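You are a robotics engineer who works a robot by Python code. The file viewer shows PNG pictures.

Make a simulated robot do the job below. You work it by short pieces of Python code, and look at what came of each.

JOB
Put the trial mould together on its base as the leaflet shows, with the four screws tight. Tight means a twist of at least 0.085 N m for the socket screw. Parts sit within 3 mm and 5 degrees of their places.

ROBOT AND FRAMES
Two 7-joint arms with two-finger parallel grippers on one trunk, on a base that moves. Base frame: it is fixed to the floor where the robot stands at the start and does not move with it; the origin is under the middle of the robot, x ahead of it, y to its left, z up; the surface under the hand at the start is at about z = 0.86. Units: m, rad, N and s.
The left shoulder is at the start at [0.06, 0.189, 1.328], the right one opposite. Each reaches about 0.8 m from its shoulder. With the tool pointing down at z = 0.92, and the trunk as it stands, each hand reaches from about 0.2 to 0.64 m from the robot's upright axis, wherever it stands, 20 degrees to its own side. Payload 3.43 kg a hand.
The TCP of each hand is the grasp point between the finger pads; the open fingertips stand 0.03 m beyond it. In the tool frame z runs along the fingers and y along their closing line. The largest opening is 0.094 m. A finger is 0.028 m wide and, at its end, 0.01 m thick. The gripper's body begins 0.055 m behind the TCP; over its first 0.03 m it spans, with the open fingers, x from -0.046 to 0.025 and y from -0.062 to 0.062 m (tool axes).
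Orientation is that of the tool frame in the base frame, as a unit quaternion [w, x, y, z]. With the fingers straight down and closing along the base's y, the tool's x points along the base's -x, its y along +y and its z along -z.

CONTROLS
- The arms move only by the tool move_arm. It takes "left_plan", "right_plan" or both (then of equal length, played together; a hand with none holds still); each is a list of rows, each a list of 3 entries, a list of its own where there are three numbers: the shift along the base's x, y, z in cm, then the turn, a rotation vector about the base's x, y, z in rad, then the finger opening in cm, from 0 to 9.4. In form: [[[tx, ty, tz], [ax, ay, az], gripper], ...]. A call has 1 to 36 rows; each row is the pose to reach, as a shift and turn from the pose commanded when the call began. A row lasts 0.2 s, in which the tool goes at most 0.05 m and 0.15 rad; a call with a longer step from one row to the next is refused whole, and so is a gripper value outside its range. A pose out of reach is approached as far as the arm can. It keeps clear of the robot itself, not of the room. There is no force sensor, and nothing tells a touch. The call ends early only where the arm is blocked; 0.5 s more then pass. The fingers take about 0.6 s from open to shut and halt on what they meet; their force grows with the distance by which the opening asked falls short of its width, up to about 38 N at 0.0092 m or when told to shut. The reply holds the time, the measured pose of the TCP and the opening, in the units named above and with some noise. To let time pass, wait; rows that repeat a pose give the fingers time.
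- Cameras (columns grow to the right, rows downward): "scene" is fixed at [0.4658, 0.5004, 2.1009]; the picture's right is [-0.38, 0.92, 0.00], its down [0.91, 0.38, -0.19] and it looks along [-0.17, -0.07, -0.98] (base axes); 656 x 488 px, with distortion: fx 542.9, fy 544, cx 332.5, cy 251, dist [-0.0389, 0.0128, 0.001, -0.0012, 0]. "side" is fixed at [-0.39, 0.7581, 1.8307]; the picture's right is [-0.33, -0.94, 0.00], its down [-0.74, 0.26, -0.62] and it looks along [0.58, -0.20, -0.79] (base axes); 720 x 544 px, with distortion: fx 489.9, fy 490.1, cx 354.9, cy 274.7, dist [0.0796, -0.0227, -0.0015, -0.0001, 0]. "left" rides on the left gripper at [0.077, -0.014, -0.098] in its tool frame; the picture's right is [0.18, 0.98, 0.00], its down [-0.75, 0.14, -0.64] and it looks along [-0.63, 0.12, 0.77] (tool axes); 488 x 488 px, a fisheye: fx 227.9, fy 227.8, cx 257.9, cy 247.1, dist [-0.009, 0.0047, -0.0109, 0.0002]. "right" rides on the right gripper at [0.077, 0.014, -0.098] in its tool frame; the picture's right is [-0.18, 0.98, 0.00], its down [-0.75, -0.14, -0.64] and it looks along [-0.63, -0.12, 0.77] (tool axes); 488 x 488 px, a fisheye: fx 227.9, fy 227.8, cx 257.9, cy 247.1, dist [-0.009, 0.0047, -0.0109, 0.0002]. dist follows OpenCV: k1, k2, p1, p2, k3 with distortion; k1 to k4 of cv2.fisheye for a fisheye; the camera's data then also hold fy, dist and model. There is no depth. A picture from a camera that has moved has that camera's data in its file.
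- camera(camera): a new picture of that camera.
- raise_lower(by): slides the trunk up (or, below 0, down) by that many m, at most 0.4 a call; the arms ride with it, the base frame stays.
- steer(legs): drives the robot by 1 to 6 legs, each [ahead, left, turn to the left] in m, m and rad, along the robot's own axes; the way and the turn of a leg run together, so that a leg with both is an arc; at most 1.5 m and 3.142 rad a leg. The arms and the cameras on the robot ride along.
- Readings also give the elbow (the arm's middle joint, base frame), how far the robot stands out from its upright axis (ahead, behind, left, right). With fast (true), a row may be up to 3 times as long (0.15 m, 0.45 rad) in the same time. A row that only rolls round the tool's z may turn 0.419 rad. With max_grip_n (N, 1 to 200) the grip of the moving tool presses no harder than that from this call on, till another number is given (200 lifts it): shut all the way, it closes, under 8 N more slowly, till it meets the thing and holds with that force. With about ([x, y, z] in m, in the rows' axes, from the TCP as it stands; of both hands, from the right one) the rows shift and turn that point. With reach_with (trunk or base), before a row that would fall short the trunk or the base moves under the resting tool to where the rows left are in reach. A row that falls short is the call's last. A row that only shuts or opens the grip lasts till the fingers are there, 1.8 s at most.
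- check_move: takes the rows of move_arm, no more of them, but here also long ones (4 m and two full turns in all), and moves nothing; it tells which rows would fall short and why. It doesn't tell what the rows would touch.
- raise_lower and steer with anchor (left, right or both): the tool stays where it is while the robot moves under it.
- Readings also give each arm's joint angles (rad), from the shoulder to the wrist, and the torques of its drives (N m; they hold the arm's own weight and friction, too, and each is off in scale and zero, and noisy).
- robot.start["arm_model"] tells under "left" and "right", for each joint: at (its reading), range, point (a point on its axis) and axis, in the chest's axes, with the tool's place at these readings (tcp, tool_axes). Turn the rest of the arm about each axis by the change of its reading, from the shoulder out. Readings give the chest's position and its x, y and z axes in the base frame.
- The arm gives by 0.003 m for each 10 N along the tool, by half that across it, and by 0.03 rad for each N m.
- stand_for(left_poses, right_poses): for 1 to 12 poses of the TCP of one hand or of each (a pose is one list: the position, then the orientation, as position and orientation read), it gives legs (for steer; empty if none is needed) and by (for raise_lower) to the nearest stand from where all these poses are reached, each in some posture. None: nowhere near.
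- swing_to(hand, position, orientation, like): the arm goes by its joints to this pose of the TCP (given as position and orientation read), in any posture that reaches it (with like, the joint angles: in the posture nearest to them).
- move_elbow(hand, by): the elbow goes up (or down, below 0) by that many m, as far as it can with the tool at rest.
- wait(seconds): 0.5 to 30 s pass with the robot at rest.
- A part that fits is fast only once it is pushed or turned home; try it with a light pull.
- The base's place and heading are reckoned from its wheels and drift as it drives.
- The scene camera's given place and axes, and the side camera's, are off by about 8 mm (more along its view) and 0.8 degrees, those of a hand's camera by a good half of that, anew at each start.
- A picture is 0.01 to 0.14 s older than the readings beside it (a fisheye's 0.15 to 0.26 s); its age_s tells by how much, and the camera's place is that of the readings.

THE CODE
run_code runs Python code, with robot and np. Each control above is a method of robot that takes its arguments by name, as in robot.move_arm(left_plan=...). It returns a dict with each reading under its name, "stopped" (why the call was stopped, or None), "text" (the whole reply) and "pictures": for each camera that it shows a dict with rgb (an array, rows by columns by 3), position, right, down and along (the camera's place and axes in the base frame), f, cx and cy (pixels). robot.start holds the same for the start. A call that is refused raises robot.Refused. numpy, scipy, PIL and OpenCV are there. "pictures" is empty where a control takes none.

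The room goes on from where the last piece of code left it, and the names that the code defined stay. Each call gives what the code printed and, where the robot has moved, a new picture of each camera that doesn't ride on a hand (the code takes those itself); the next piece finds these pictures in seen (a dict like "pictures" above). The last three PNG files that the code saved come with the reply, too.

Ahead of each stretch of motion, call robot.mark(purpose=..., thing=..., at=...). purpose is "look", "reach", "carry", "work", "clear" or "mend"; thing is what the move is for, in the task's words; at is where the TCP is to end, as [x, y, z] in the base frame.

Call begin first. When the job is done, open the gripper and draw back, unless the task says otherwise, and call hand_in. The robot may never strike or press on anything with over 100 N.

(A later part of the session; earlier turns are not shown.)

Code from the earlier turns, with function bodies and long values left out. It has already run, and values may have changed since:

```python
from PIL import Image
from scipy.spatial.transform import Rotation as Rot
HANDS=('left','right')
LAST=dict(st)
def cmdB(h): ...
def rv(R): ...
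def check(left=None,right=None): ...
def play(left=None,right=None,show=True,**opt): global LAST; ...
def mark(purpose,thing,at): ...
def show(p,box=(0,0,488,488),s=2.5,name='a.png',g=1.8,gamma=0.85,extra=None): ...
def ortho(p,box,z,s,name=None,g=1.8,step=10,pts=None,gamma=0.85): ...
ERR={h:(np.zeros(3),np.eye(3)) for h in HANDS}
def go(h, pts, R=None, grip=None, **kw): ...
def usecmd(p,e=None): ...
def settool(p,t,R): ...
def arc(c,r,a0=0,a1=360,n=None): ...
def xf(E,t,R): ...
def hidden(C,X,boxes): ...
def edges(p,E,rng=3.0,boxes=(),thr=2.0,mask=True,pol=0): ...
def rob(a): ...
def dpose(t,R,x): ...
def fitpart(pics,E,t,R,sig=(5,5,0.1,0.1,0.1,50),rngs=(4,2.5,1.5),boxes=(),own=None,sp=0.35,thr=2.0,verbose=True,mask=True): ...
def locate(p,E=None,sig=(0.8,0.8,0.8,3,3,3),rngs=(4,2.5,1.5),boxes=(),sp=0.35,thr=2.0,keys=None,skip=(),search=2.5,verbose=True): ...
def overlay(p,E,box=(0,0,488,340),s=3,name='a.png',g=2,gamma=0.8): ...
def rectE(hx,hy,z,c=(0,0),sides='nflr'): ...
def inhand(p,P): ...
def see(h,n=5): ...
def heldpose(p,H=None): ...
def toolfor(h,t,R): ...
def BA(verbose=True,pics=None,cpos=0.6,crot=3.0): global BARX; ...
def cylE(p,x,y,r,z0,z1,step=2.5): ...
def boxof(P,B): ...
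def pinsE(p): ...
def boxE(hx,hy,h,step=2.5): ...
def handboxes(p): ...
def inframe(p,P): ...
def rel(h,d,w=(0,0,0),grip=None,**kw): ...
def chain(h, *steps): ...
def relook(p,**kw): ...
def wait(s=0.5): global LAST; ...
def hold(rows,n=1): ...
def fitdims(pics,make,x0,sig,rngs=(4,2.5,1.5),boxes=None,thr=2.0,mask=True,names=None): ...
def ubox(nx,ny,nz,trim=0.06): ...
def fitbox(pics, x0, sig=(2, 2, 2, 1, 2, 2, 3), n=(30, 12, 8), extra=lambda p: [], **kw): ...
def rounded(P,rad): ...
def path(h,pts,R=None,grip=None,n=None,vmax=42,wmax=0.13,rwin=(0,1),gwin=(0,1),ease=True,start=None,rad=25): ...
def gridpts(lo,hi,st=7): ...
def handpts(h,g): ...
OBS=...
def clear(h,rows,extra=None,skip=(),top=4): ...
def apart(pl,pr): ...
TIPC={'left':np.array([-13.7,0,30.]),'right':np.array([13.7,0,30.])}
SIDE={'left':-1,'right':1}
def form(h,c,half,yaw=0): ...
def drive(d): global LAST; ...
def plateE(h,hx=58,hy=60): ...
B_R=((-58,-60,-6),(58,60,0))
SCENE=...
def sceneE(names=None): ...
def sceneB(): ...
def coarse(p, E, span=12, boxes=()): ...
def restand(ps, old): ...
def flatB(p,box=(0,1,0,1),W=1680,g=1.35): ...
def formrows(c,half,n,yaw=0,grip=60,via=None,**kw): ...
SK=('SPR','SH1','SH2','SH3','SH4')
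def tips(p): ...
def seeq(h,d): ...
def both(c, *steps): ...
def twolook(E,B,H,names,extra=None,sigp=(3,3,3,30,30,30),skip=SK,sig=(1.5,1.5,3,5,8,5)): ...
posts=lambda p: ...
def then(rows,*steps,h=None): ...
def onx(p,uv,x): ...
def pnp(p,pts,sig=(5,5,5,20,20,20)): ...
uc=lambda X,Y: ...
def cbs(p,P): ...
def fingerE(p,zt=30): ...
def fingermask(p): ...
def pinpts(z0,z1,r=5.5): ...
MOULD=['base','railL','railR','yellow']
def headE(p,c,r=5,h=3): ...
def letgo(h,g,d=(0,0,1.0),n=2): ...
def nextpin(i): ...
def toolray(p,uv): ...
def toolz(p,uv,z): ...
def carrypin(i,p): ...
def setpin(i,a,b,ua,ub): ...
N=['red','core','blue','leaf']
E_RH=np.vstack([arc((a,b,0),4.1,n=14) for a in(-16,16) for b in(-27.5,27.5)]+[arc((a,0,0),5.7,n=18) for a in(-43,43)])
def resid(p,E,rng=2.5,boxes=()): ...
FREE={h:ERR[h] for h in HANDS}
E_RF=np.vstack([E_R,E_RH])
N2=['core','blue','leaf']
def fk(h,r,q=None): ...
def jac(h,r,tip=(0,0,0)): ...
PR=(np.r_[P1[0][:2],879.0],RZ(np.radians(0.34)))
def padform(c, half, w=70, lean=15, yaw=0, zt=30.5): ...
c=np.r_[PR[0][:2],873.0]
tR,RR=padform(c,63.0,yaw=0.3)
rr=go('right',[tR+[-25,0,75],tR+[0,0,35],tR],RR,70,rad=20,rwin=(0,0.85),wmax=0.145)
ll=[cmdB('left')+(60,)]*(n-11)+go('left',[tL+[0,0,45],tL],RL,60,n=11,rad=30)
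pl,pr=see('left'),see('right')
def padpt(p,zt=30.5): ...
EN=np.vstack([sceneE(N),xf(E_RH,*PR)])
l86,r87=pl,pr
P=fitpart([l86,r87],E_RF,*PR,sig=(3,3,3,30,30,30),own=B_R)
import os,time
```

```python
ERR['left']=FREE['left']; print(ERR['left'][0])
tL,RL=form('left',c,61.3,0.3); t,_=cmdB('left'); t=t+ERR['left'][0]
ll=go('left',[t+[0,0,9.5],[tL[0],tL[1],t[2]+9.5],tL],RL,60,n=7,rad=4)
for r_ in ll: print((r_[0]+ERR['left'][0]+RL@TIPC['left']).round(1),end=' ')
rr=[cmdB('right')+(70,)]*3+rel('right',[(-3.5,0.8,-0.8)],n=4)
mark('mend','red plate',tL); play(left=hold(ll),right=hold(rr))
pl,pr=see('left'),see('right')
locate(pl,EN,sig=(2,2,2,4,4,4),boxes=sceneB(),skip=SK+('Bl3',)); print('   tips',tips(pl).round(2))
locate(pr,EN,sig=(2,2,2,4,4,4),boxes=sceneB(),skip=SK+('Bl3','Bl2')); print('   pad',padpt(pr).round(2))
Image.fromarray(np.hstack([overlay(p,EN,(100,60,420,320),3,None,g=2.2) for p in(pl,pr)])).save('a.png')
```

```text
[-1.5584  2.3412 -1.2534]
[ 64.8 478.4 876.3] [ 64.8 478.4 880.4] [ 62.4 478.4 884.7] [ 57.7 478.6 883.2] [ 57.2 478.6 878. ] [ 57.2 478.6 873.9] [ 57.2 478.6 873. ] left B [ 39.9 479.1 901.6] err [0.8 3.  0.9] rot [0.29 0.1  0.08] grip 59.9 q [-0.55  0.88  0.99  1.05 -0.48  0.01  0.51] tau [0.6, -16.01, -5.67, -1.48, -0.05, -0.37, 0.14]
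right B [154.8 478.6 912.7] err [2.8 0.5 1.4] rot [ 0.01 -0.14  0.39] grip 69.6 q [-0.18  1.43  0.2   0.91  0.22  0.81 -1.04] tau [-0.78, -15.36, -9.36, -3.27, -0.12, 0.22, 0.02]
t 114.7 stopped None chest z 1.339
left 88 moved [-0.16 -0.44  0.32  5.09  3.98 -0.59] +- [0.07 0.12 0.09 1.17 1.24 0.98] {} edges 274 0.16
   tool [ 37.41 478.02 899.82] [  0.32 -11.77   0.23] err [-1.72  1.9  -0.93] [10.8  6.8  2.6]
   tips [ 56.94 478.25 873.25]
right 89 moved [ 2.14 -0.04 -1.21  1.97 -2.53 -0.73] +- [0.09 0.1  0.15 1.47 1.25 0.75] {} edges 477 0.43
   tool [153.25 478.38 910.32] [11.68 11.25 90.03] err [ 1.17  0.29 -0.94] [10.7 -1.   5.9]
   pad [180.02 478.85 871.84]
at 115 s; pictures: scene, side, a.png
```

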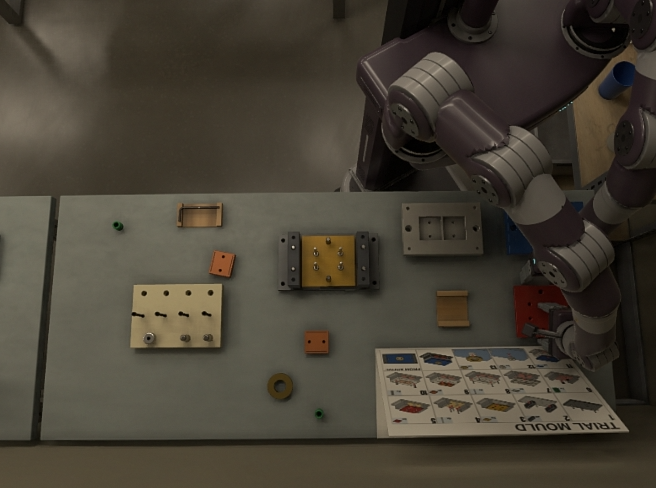

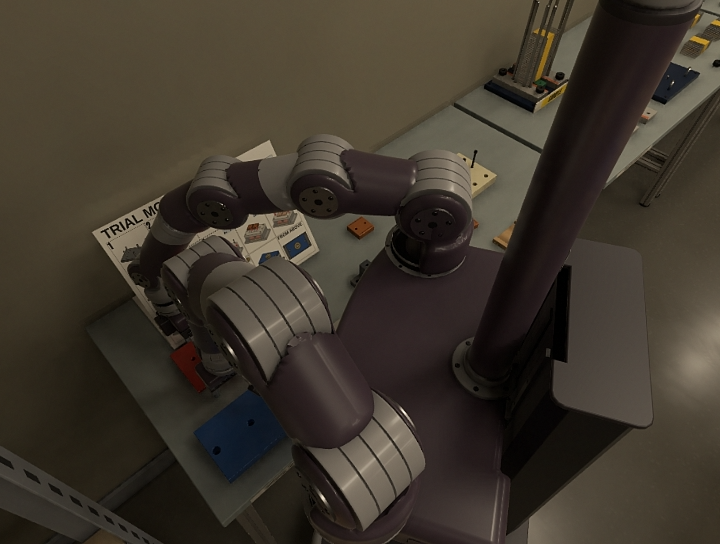

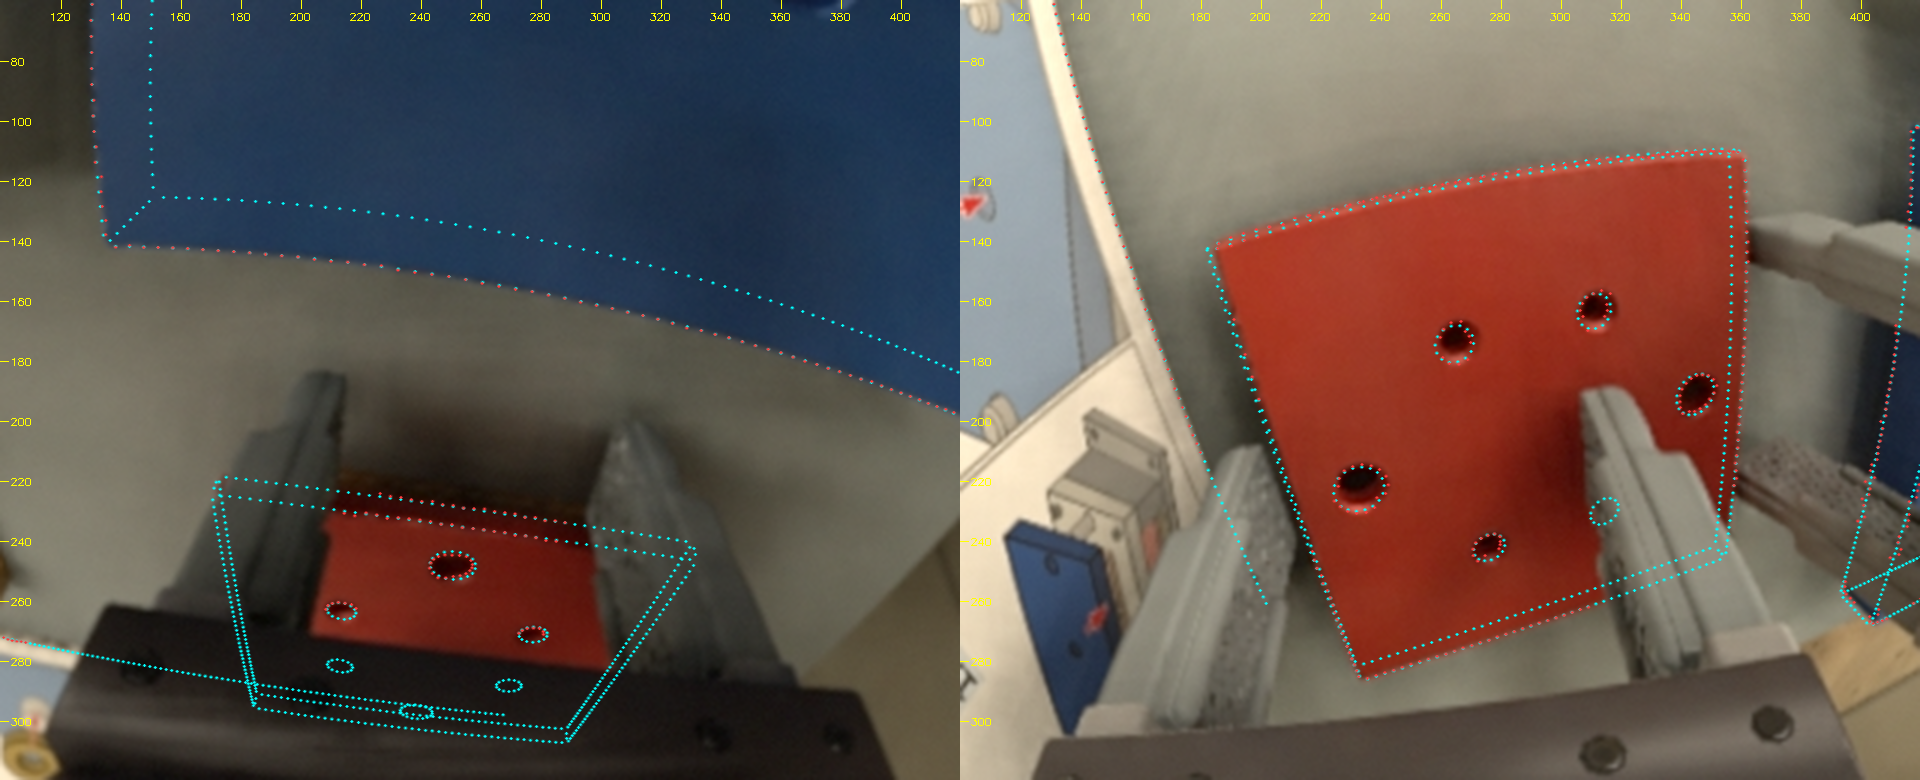

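```python
FREE={h:ERR[h] for h in HANDS}; l88,r89=pl,pr
ll=chain('left',((3.3,0.3,0),(0,0,0),60,1),((7.5,0,0),(0,0,0),60,3),((0,0,0),(0,0,0),60,1),((0,0,15),(0,0,0),60,4))
rr=chain('right',((-4.0,0,0.8),(0,0,0),70,1),((-8.7,0,0),(0,0,0),70,3),((0,0,0),(0,0,0),70,1),((0,0,15),(0,0,0),70,4))
mark('carry','red plate',rr[-1][0]); t0={h:np.array(LAST[h+'_joint torques']) for h in HANDS}
play(left=hold(ll),right=hold(rr))
for h in HANDS: print(h,(np.array(LAST[h+'_joint torques'])-t0[h]).round(2))
pl,pr=see('left'),see('right'); l90,r91=pl,pr
if 'red' in SCENE: del SCENE['red']
settool(pl,pl['tool'][0]+[-7.7,0,-2.5],Rot.from_euler('y',0.019).as_matrix()@pl['tool'][1]); settool(pr,pr['tool'][0]+[7,0,0],Rot.from_euler('y',-0.02).as_matrix()@pr['tool'][1])
P0=(PR[0]+[0,0,13],PR[1]); bx=sceneB()+[boxof(P0,B_R)]
for p in(pl,pr): locate(p,sceneE(N2),sig=(2,2,2,4,6,4),boxes=bx,skip=SK+('Bl3','Bl2'))
print(tips(pl).round(2),padpt(pr).round(2))
P=fitpart([pl,pr],E_RF,*P0,sig=(3,3,6,30,30,30),rngs=(6,4,2.5,1.5),own=B_R); print(P[0].round(2),np.degrees(rv(P[1])).round(2))
Image.fromarray(np.hstack([overlay(p,np.vstack([sceneE(N2),xf(E_RF,*P)]),(100,60,420,320),3,None,g=2.2) for p in(pl,pr)])).save('a.png')
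```

```text
left B [ 42.5 479.3 912.4] err [-7.4  2.9 -3.3] rot [0.5  1.81 0.3 ] grip 59.7 q [-0.55  0.92  0.83  1.2  -0.47  0.02  0.5 ] tau [-0.42, -28.68, -13.54, -7.95, -0.44, -5.3, -0.17]
right B [148.  480.9 928.8] err [8.6 2.9 1.7] rot [ 0.12 -1.58  0.35] grip 71.7 q [-0.2   1.33  0.25  1.    0.22  0.74 -1.03] tau [-6.56, -10.55, -3.34, 1.68, 1.57, 3.4, -0.07]
t 117.0 stopped None chest z 1.339
left [ -1.02 -12.67  -7.87  -6.47  -0.39  -4.93  -0.31]
right [-5.78  4.81  6.02  4.95  1.69  3.18 -0.09]
left 90 moved [-1.45  1.39 -1.48  2.32 13.47  6.33] +- [0.07 0.14 0.12 1.67 1.87 1.04] {} edges 216 0.14
   tool [ 39.06 479.71 910.84] [ 0.49 -9.91  0.58] err [-10.86   3.29  -4.91] [13.1 39.4  8.8]
right 91 moved [-0.94  1.23  0.66 -2.18  1.43  0.23] +- [0.28 0.3  0.35 2.2  2.57 1.43] {} edges 237 0.35
   tool [146.62 479.61 926.78] [10.74 10.52 90.1 ] err [ 7.24  1.52 -0.29] [  8.5 -19.5   6.3]
[ 57.72 480.12 883.65] [175.12 480.01 888.55]
fit [ -1.92   0.91  -0.23  19.8  -12.15   7.4 ] +- [0.07 0.09 0.18 3.51 3.79 1.67] n [63, 263] med 0.53
[116.59 479.8  891.77] [ 1.13 -0.7   0.76]
at 117 s; pictures: scene, side, a.png
```

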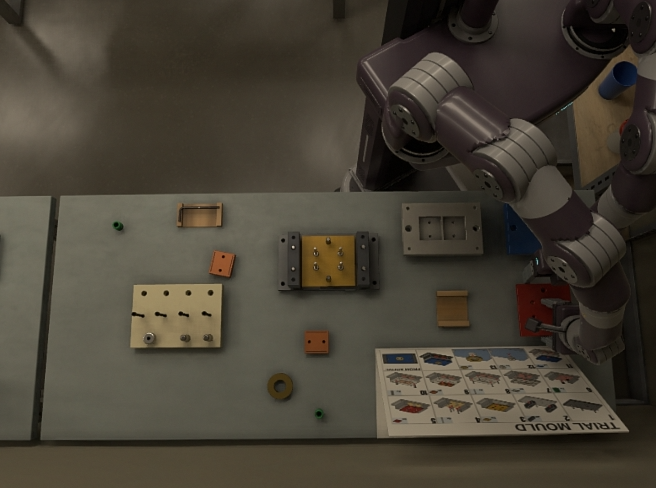

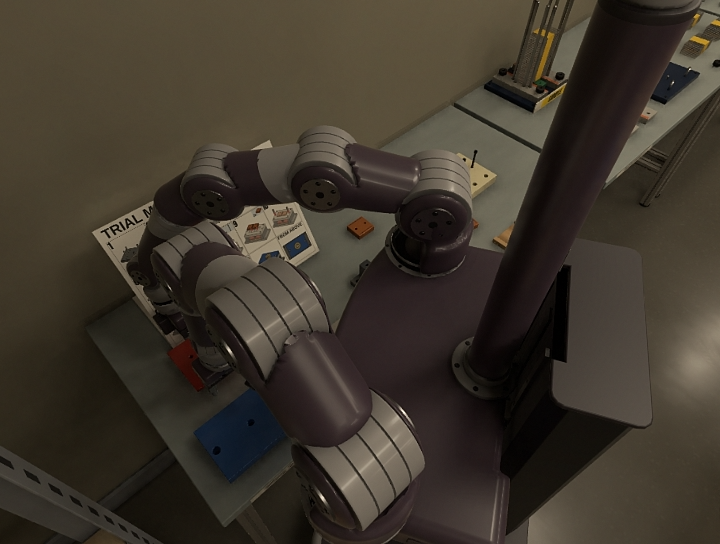

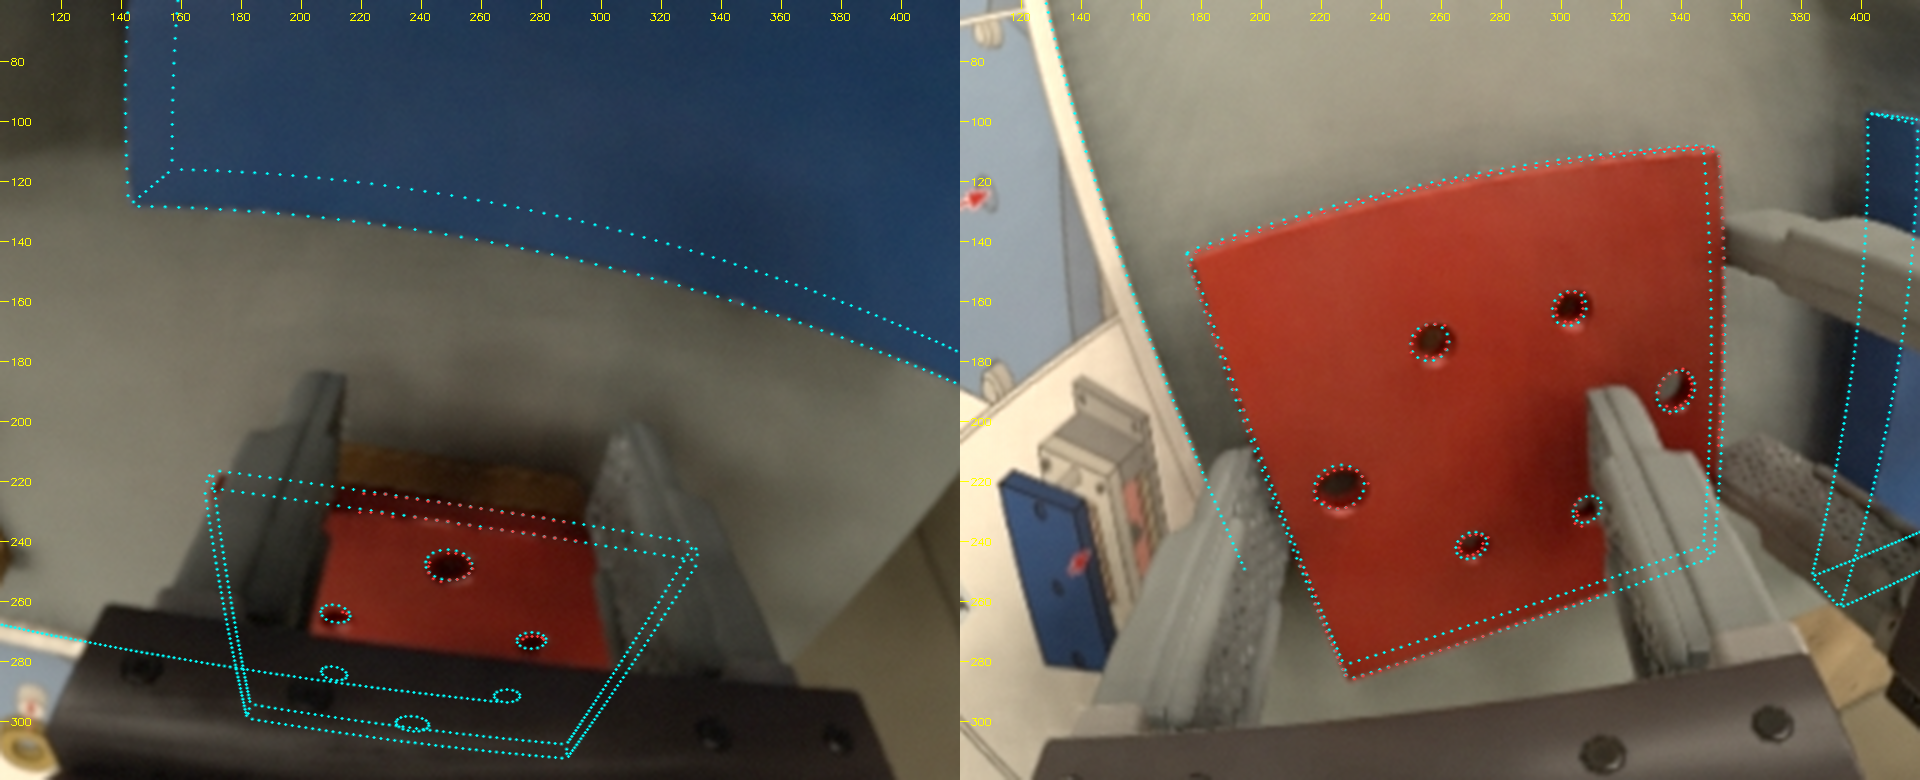

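```python
for nm,p,P0_ in (('r89',r89,PR),('r91',r91,P)):
    Q=fitpart([p],np.vstack([rectE(58,60,0),E_RH]),*P0_,sig=(3,3,3,40,40,40),own=B_R); H=inhand(p,Q); print(nm,'far low edge in tool',(H[0]+H[1]@[58,0,-6]).round(2),'near',(H[0]+H[1]@[-58,0,-6]).round(2),Q[0].round(2),np.degrees(rv(Q[1])).round(2))
for nm,p,P0_ in (('l88',l88,PR),('l90',l90,P)):
    Q=fitpart([p],E_RF,*P0_,sig=(1,3,3,20,10,20),own=B_R); H=inhand(p,Q); print(nm,'near low edge in tool',(H[0]+H[1]@[-58,0,-6]).round(2),Q[0].round(2),np.degrees(rv(Q[1])).round(2))
Image.fromarray(np.vstack([np.hstack([show(p,(160,180,260,280),8,None,2.4,0.8) for p in(r89,r91)]),np.hstack([show(p,(320,110,420,270),8,None,2.4,0.8) for p in(r89,r91)])[:1100]])).save('a.png')
```

```text
fit [ -0.87  -0.65  -0.18   8.39 -16.95 -11.64] +- [0.07 0.09 0.18 3.52 4.08 1.56] n [230] med 0.27
r89 far low edge in tool [  0.85 -30.94  29.67] near [-0.86 80.8  60.79] [117.63 478.24 878.82] [ 0.48 -0.97 -0.33]
fit [ -0.62  -0.48   0.45 -14.14 -36.42  -4.09] +- [0.08 0.09 0.18 3.39 4.47 1.63] n [221] med 0.22
r91 far low edge in tool [  0.1  -35.63  30.25] near [ 0.14 75.71 62.81] [115.96 479.32 892.21] [ 0.31 -2.78  0.56]
fit [-0.28 -0.55  0.26 10.53 -2.21  1.91] +- [ 0.81  0.48  0.63 10.32  7.17 11.49] n [70] med 0.28
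l88 near low edge in tool [-16.9   -0.32  30.79] [118.22 478.33 879.26] [ 0.6  -0.13  0.45]
fit [-0.53 -0.07  1.18 -7.16 -7.92  5.96] +- [ 0.8   0.56  0.75 12.54  8.43 12.92] n [65] med 0.26
l90 near low edge in tool [-14.53  -1.42  27.98] [116.06 479.73 892.94] [ 0.72 -1.15  1.11]
at 117 s; pictures: a.png
```

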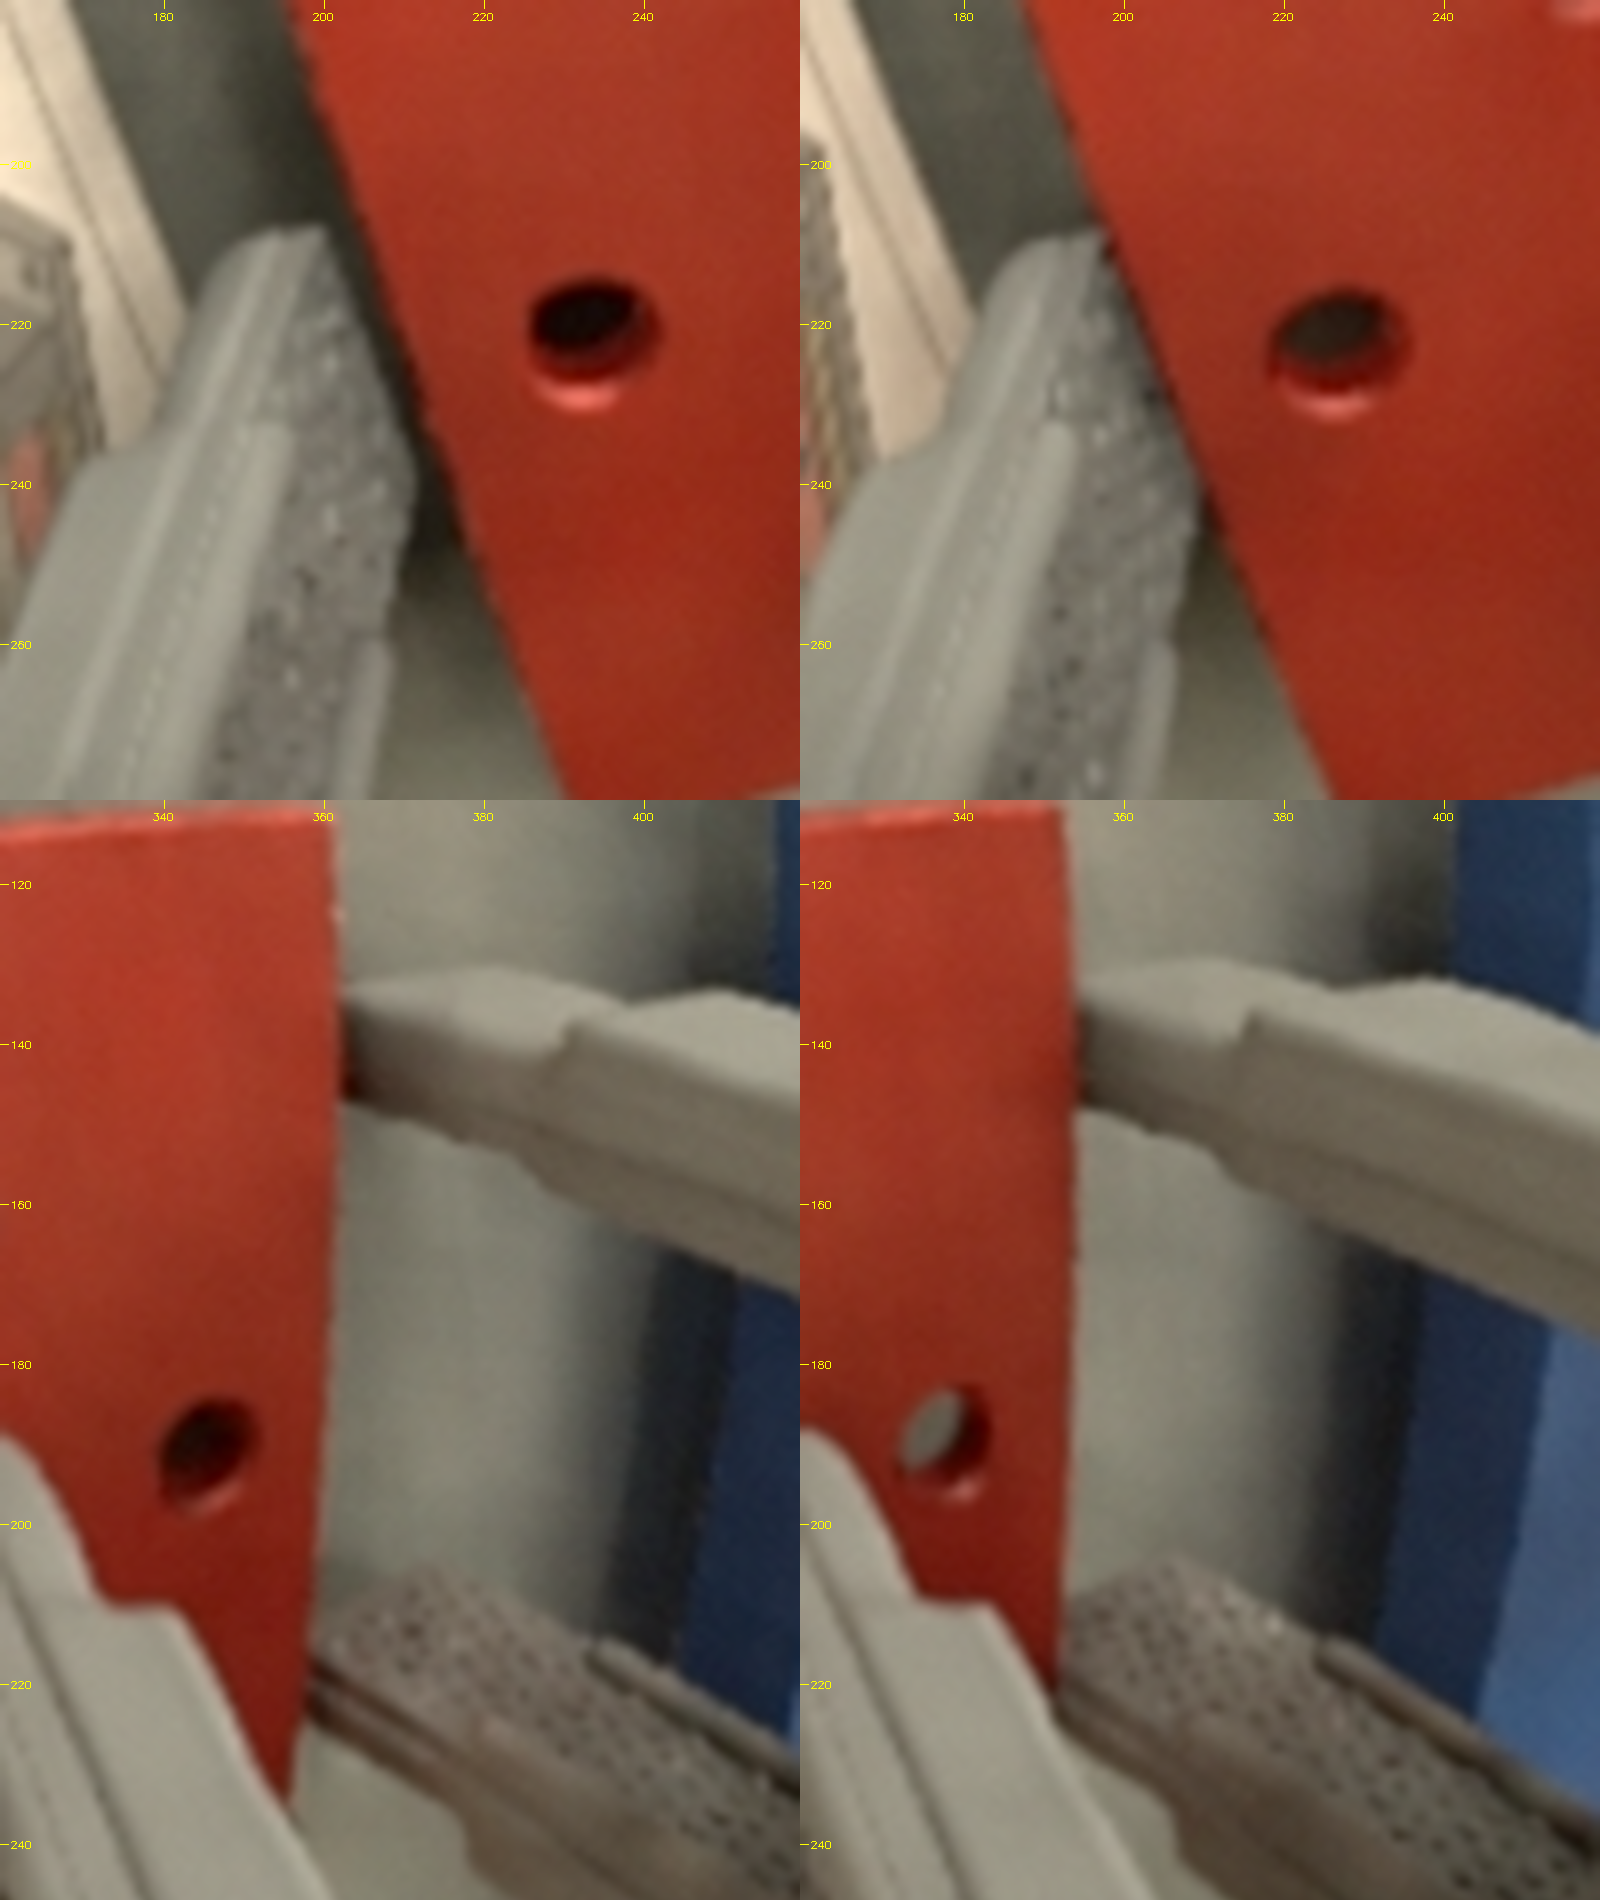

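```python
Qr=fitpart([r91],np.vstack([rectE(58,60,0),E_RH]),*P,sig=(3,3,3,40,40,40),own=B_R,verbose=False); Ql=fitpart([l90],E_RF,*P,sig=(1,3,3,20,10,20),own=B_R,verbose=False)
HELD={'left':inhand(l90,Ql),'right':inhand(r91,Qr)}; OBS.pop('red',None)
ll=rel('left',[(0,0,40),(-116,0,33)],n=14,rad=30); rr=rel('right',[(0,0,38.5),(-116,0,31.5)],n=14,rad=30)
# same timing for both: the left rows are the right rows plus a growing 3 mm
d0=cmdB('left')[0]-cmdB('right')[0]; ll=[(r_[0]+d0+[0,0,3.0*(i+1)/14],cmdB('left')[1],60) for i,r_ in enumerate(rr)]
clear('left',ll); clear('right',rr); check(ll,rr)
mark('carry','red plate',[35,0,1000]); play(left=hold(ll),right=hold(rr))
def slip(pl,pr):
    for p in(pl,pr):
        Q=fitpart([p],E_RF if p['cam']=='left' else np.vstack([rectE(58,60,0),E_RH]),*heldpose(p),sig=(1,3,3,20,10,20) if p['cam']=='left' else (3,3,3,40,40,40),own=B_R); H=inhand(p,Q)
        print(p['cam'],'edge in tool',(H[0]+H[1]@[58*SIDE[p['cam']],0,-6]).round(2),Q[0].round(2),np.degrees(rv(Q[1])).round(2))
pl,pr=see('left'),see('right'); slip(pl,pr)
Image.fromarray(np.hstack([overlay(p,xf(E_RF,*heldpose(p)),(100,60,420,320),3,None,g=2.2) for p in(pl,pr)])).save('a.png')
```

```text
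left 14 rows; nearest: [('table', (16.5, 0)), ('blue', (28.8, 5)), ('core', (92.0, 0)), ('riserY', (119.7, 0))]
right 14 rows; nearest: [('leaflet', (22.7, 0)), ('table', (24.8, 0)), ('blue', (75.0, 9)), ('core', (137.4, 9))]
every row is in reach
left B [-75.3 479.5 986.6] err [-9.2  3.1 -2.1] rot [0.41 2.07 0.51] grip 59.7 q [-0.55  0.05  1.63  1.27 -0.48  0.02  0.52] tau [0.49, -18.86, -14.58, -8.21, -0.45, -5.81, -0.2]
right B [ 30.9 481.8 998.8] err [7.5 3.8 1.7] rot [ 0.28 -1.61  0.33] grip 71.9 q [-0.39  0.88  0.45  1.48  0.38  0.5  -1.01] tau [-6.93, -9.19, -3.28, 2.46, 1.08, 3.9, -0.03]
t 120.5 stopped None chest z 1.3396
fit [ 0.31  0.97 -0.36 -5.1   4.72 -3.33] +- [ 0.78  0.57  0.66 12.07  7.46 12.82] n [66] med 0.18
left edge in tool [-14.79  -0.3   28.11] [  0.36 480.7  965.58] [ 0.43 -0.88  0.92]
fit [ 0.21 -0.43  2.63 -8.34 18.88  0.79] +- [0.08 0.09 0.17 3.44 4.28 1.52] n [212] med 0.19
right edge in tool [  0.51 -35.4   28.74] [  0.17 478.88 964.84] [-0.16 -1.7   0.61]
at 120 s; pictures: scene, side, a.png
```

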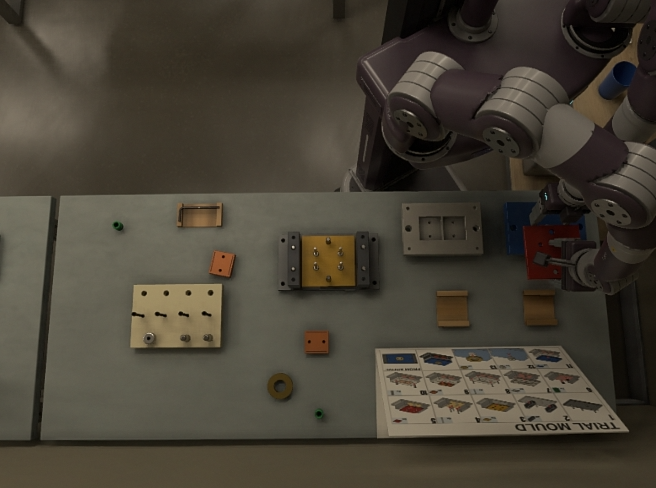

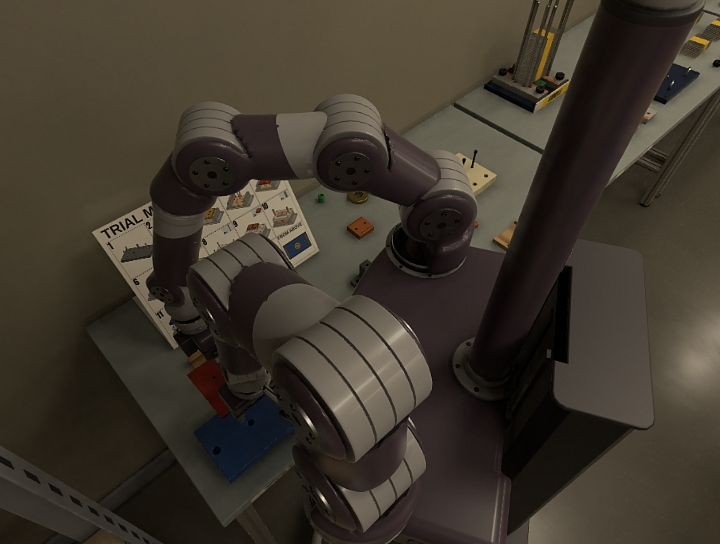

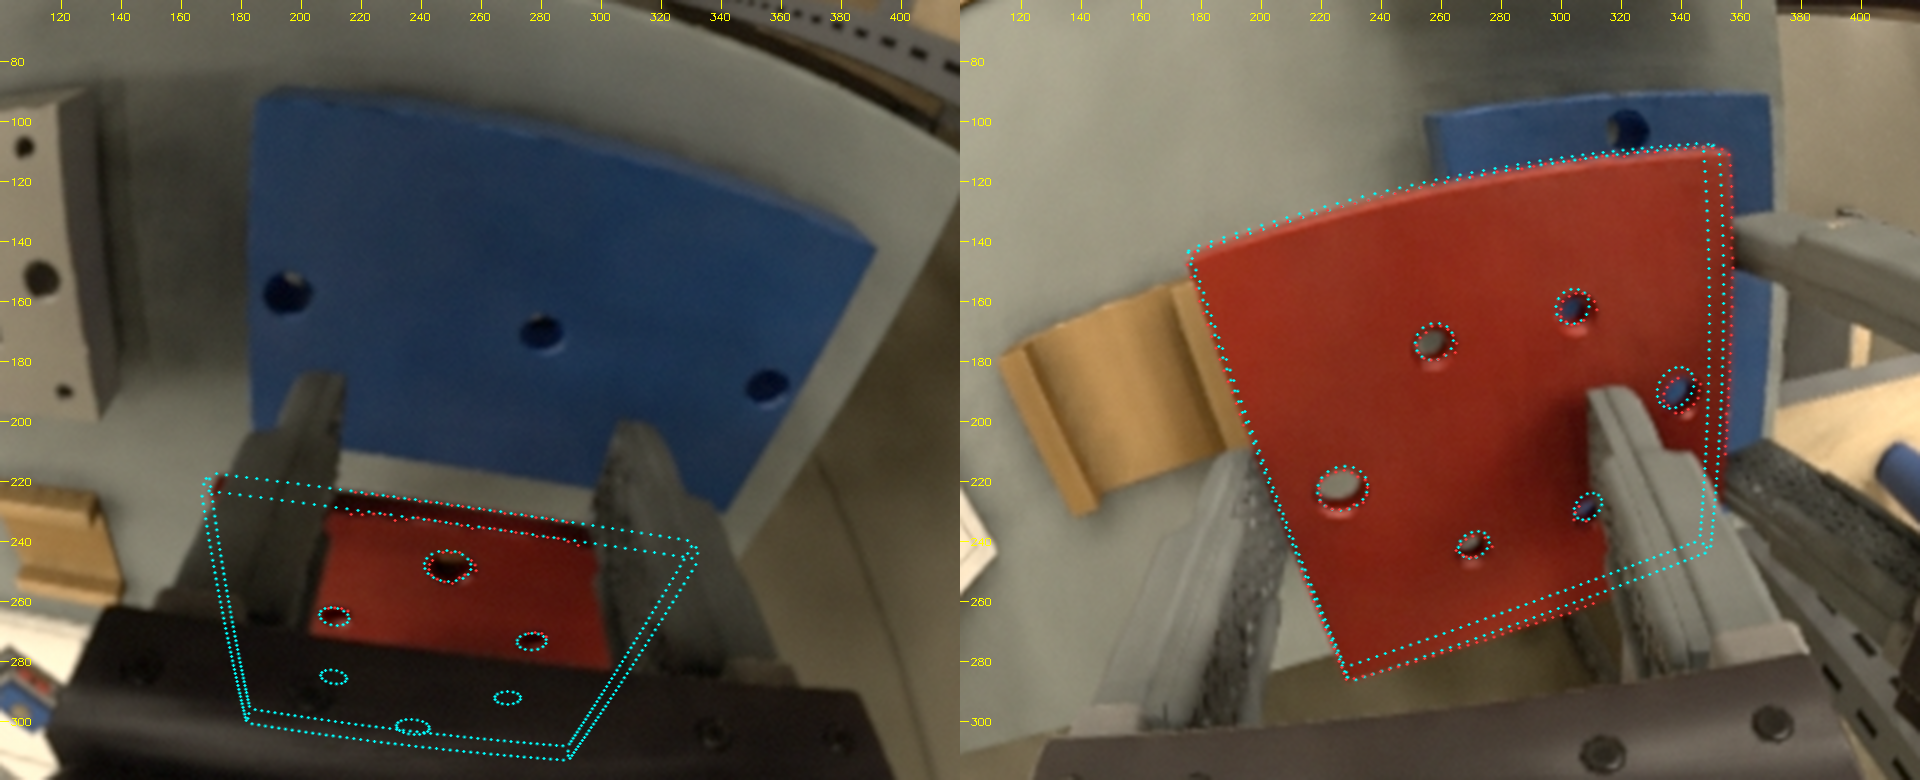

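```python
HELD['right']=inhand(pr,fitpart([pr],np.vstack([rectE(58,60,0),E_RH]),*heldpose(pr),sig=(3,3,3,40,40,40),own=B_R,verbose=False))
old={h:ERR[h] for h in HANDS}
drive((0,-481.5))
pl,pr=see('left'),see('right'); l94,r95=pl,pr
bx=sceneB()+[boxof(heldpose(pr),B_R)]
NM=MOULD+['core','rack','ins2']
for p in(pl,pr):
    coarse(p,sceneE(NM),boxes=bx); bx=sceneB()+[boxof(heldpose(p),B_R)]; locate(p,sceneE(NM),sig=(3,3,2,5,5,10),boxes=bx,skip=SK)
restand([pl,pr],old); slip(pl,pr)
Image.fromarray(np.hstack([overlay(p,np.vstack([sceneE(NM),xf(E_RF,*heldpose(p))]),(100,20,420,320),3,None,g=2.2) for p in(pl,pr)])).save('a.png')
```

```text
robot (array([-323.1163, -191.9598]), np.float64(30.217282502637246)) None
left B [-76.8  -6.3 985.6] err [-5.7 -2.4 -3.1] rot [0.4  1.95 0.57] grip 59.7 q [-0.55  0.05  1.62  1.27 -0.48  0.02  0.52] tau [-0.62, -19.55, -14.37, -8.37, -0.32, -5.67, -0.07]
right B [ 27.8  -3.5 999.1] err [ 9.4 -1.1  2. ] rot [ 0.18 -1.52  0.25] grip 71.9 q [-0.39  0.88  0.45  1.47  0.38  0.51 -1.01] tau [-7.31, -9.95, -2.93, 2.76, 1.2, 3.76, -0.07]
t 123.5 stopped None chest z 1.3392
coarse (np.float64(5.0), np.float64(-2.0))
left 94 moved [-2.61  1.13  1.94 -6.41 -2.02 -2.82] +- [0.13 0.13 0.12 0.55 1.16 0.41] {'BH1': [0.3, -0.4], 'BH2': [0.1, -0.2], 'C1': [-0.4, -0.1], 'C4': [-0.1, 0.2], 'I1a': [0.2, -0.1], 'I1b': [0.2, -0.1]} edges 870 0.26
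   tool [-79.54  -1.43 985.78] [  0.09 -10.03   0.28] err [-8.47  2.42 -2.97] [ 6.7 37.3  5.9]
coarse (np.float64(5.0), np.float64(0.0))
right 95 moved [-1.65 -0.45  2.55 -4.82 -3.21 -2.99] +- [0.32 0.18 0.18 1.4  1.93 0.76] {'BH1': [-0.1, 0.1], 'BH4': [0.4, -0.1], 'I2a': [0.2, -0.2], 'I2b': [0.1, -0.3]} edges 366 0.55
   tool [ 28.98  -1.38 999.33] [10.41 10.55 89.74] err [10.59  1.07  2.27] [  3.6 -22.7   3.3]
restand -0.17 [[ 2.4 -0.9  1.9]
 [ 3.4 -0.5  2.6]] {'left': array([-11.3,   3. ,  -3. ]), 'right': array([7.7, 1.9, 2.3])} (array([-320.7972, -191.7631]), np.float64(30.05090593261769))
fit [ 0.56  0.74 -0.76  0.61  3.32  0.34] +- [ 0.77  0.52  0.64 11.58  7.33 12.42] n [67] med 0.22
left edge in tool [-14.96  -0.69  28.63] [ -1.95  -1.23 967.28] [ 0.38 -1.07  0.8 ]
fit [ 0.18  0.31 -0.38  7.98 19.33 -0.18] +- [0.09 0.09 0.18 3.67 5.07 1.64] n [219] med 0.3
right edge in tool [  0.17 -35.84  30.17] [ -1.18  -1.77 966.92] [ 0.02 -0.77  0.26]
at 124 s; pictures: scene, side, a.png
```

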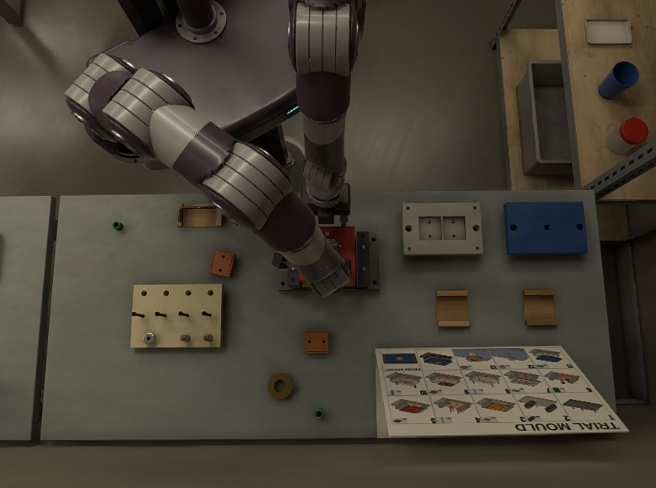

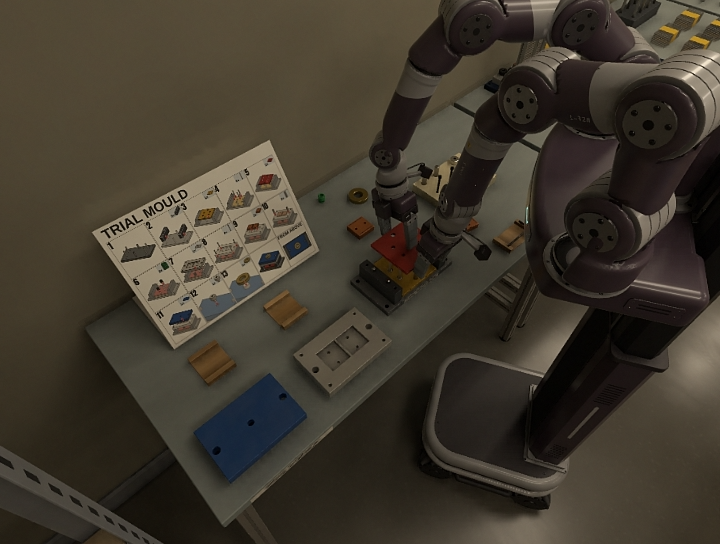

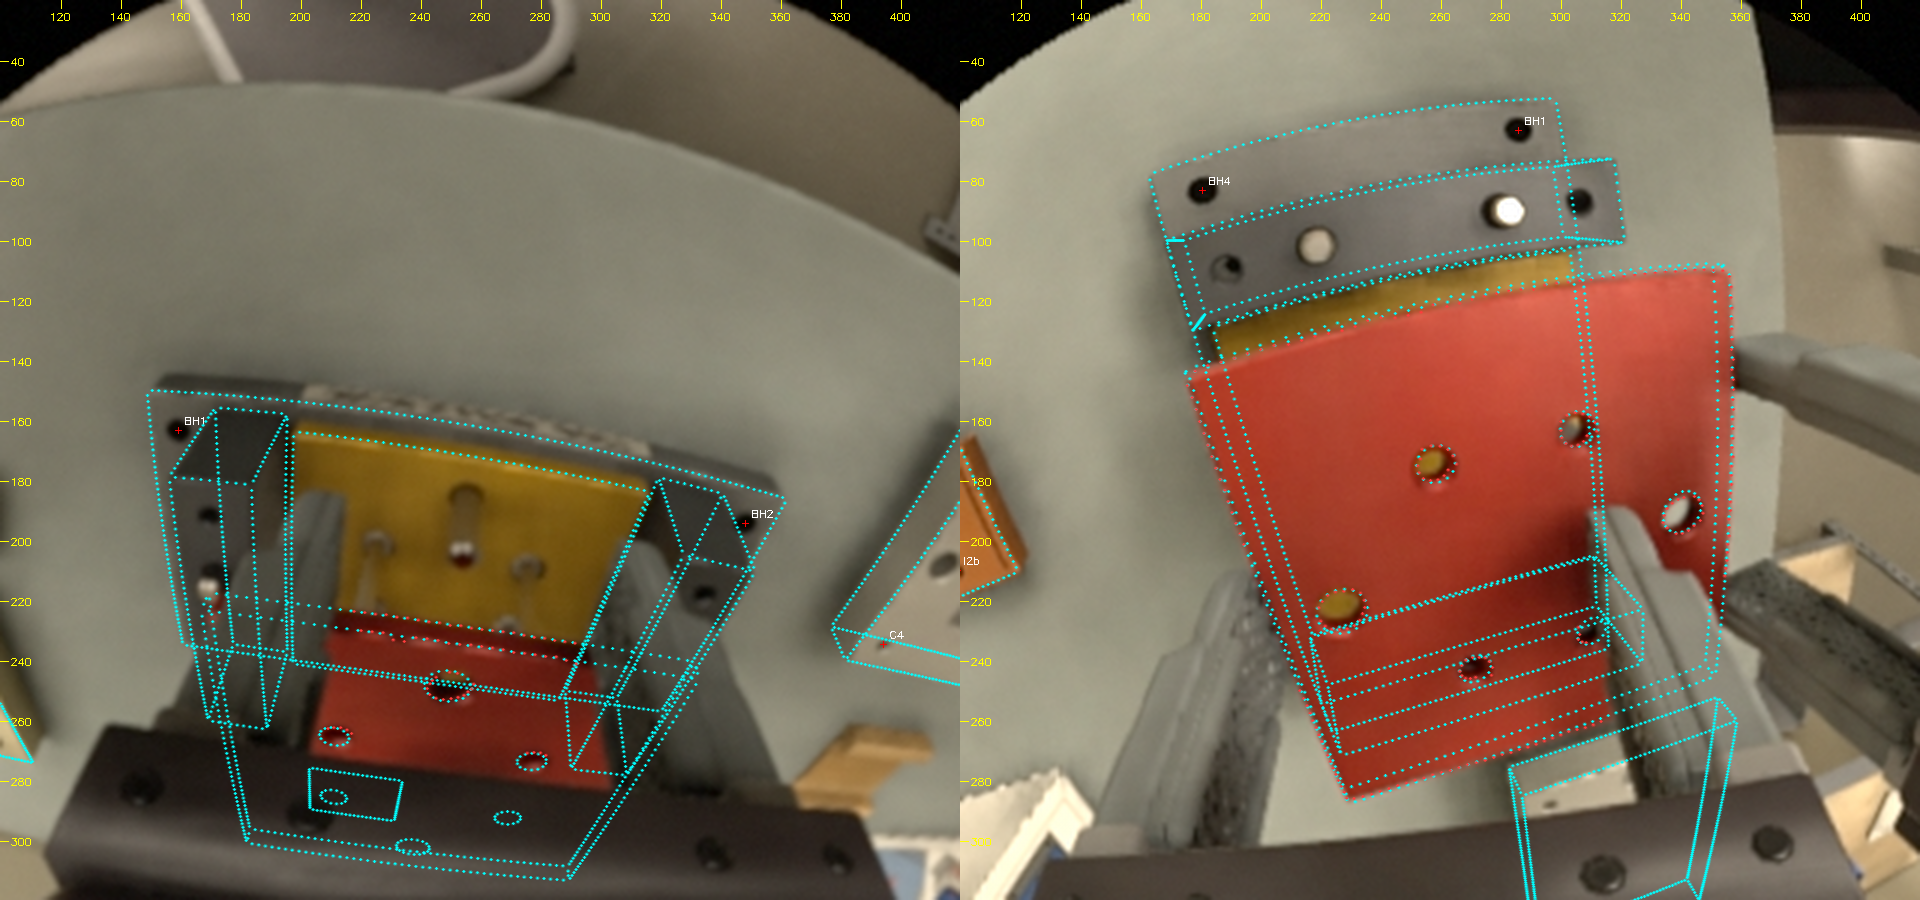

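```python
def redpose(pl,pr,P0=None):
    P=fitpart([pl,pr],E_RF,*(P0 or heldpose(pr)),sig=(3,3,3,30,30,30),own=B_R,boxes=sceneB()); print('RED',P[0].round(2),np.degrees(rv(P[1])).round(2)); return P
P=redpose(l94,r95)
HH=[tuple((P[0]+P[1]@[a,b,0])[:2])+(4.1,) for a in(-16,16) for b in(-27.5,27.5)]+[tuple((P[0]+P[1]@[a,0,0])[:2])+(5.7,) for a in(-43,43)]+[tuple((P[0]+P[1]@[a,b,0])[:2]) for a in(-58,58) for b in np.linspace(-60,60,7)]+[tuple((P[0]+P[1]@[a,b,0])[:2]) for b in(-60,60) for a in np.linspace(-58,58,7)]
Image.fromarray(np.hstack([ortho(p,(-70,70,-70,70),P[0][2],7,pts=HH,g=g) for p,g in((l94,2.6),(r95,1.8))])).save('a.png')
```

```text
fit [ 0.01  1.02 -0.47  2.31 12.68 -1.76] +- [0.06 0.08 0.16 2.89 3.34 1.52] n [71, 261] med 0.34
RED [ -1.36  -1.06 966.83] [-0.31 -1.15  0.17]
at 124 s; pictures: a.png
```

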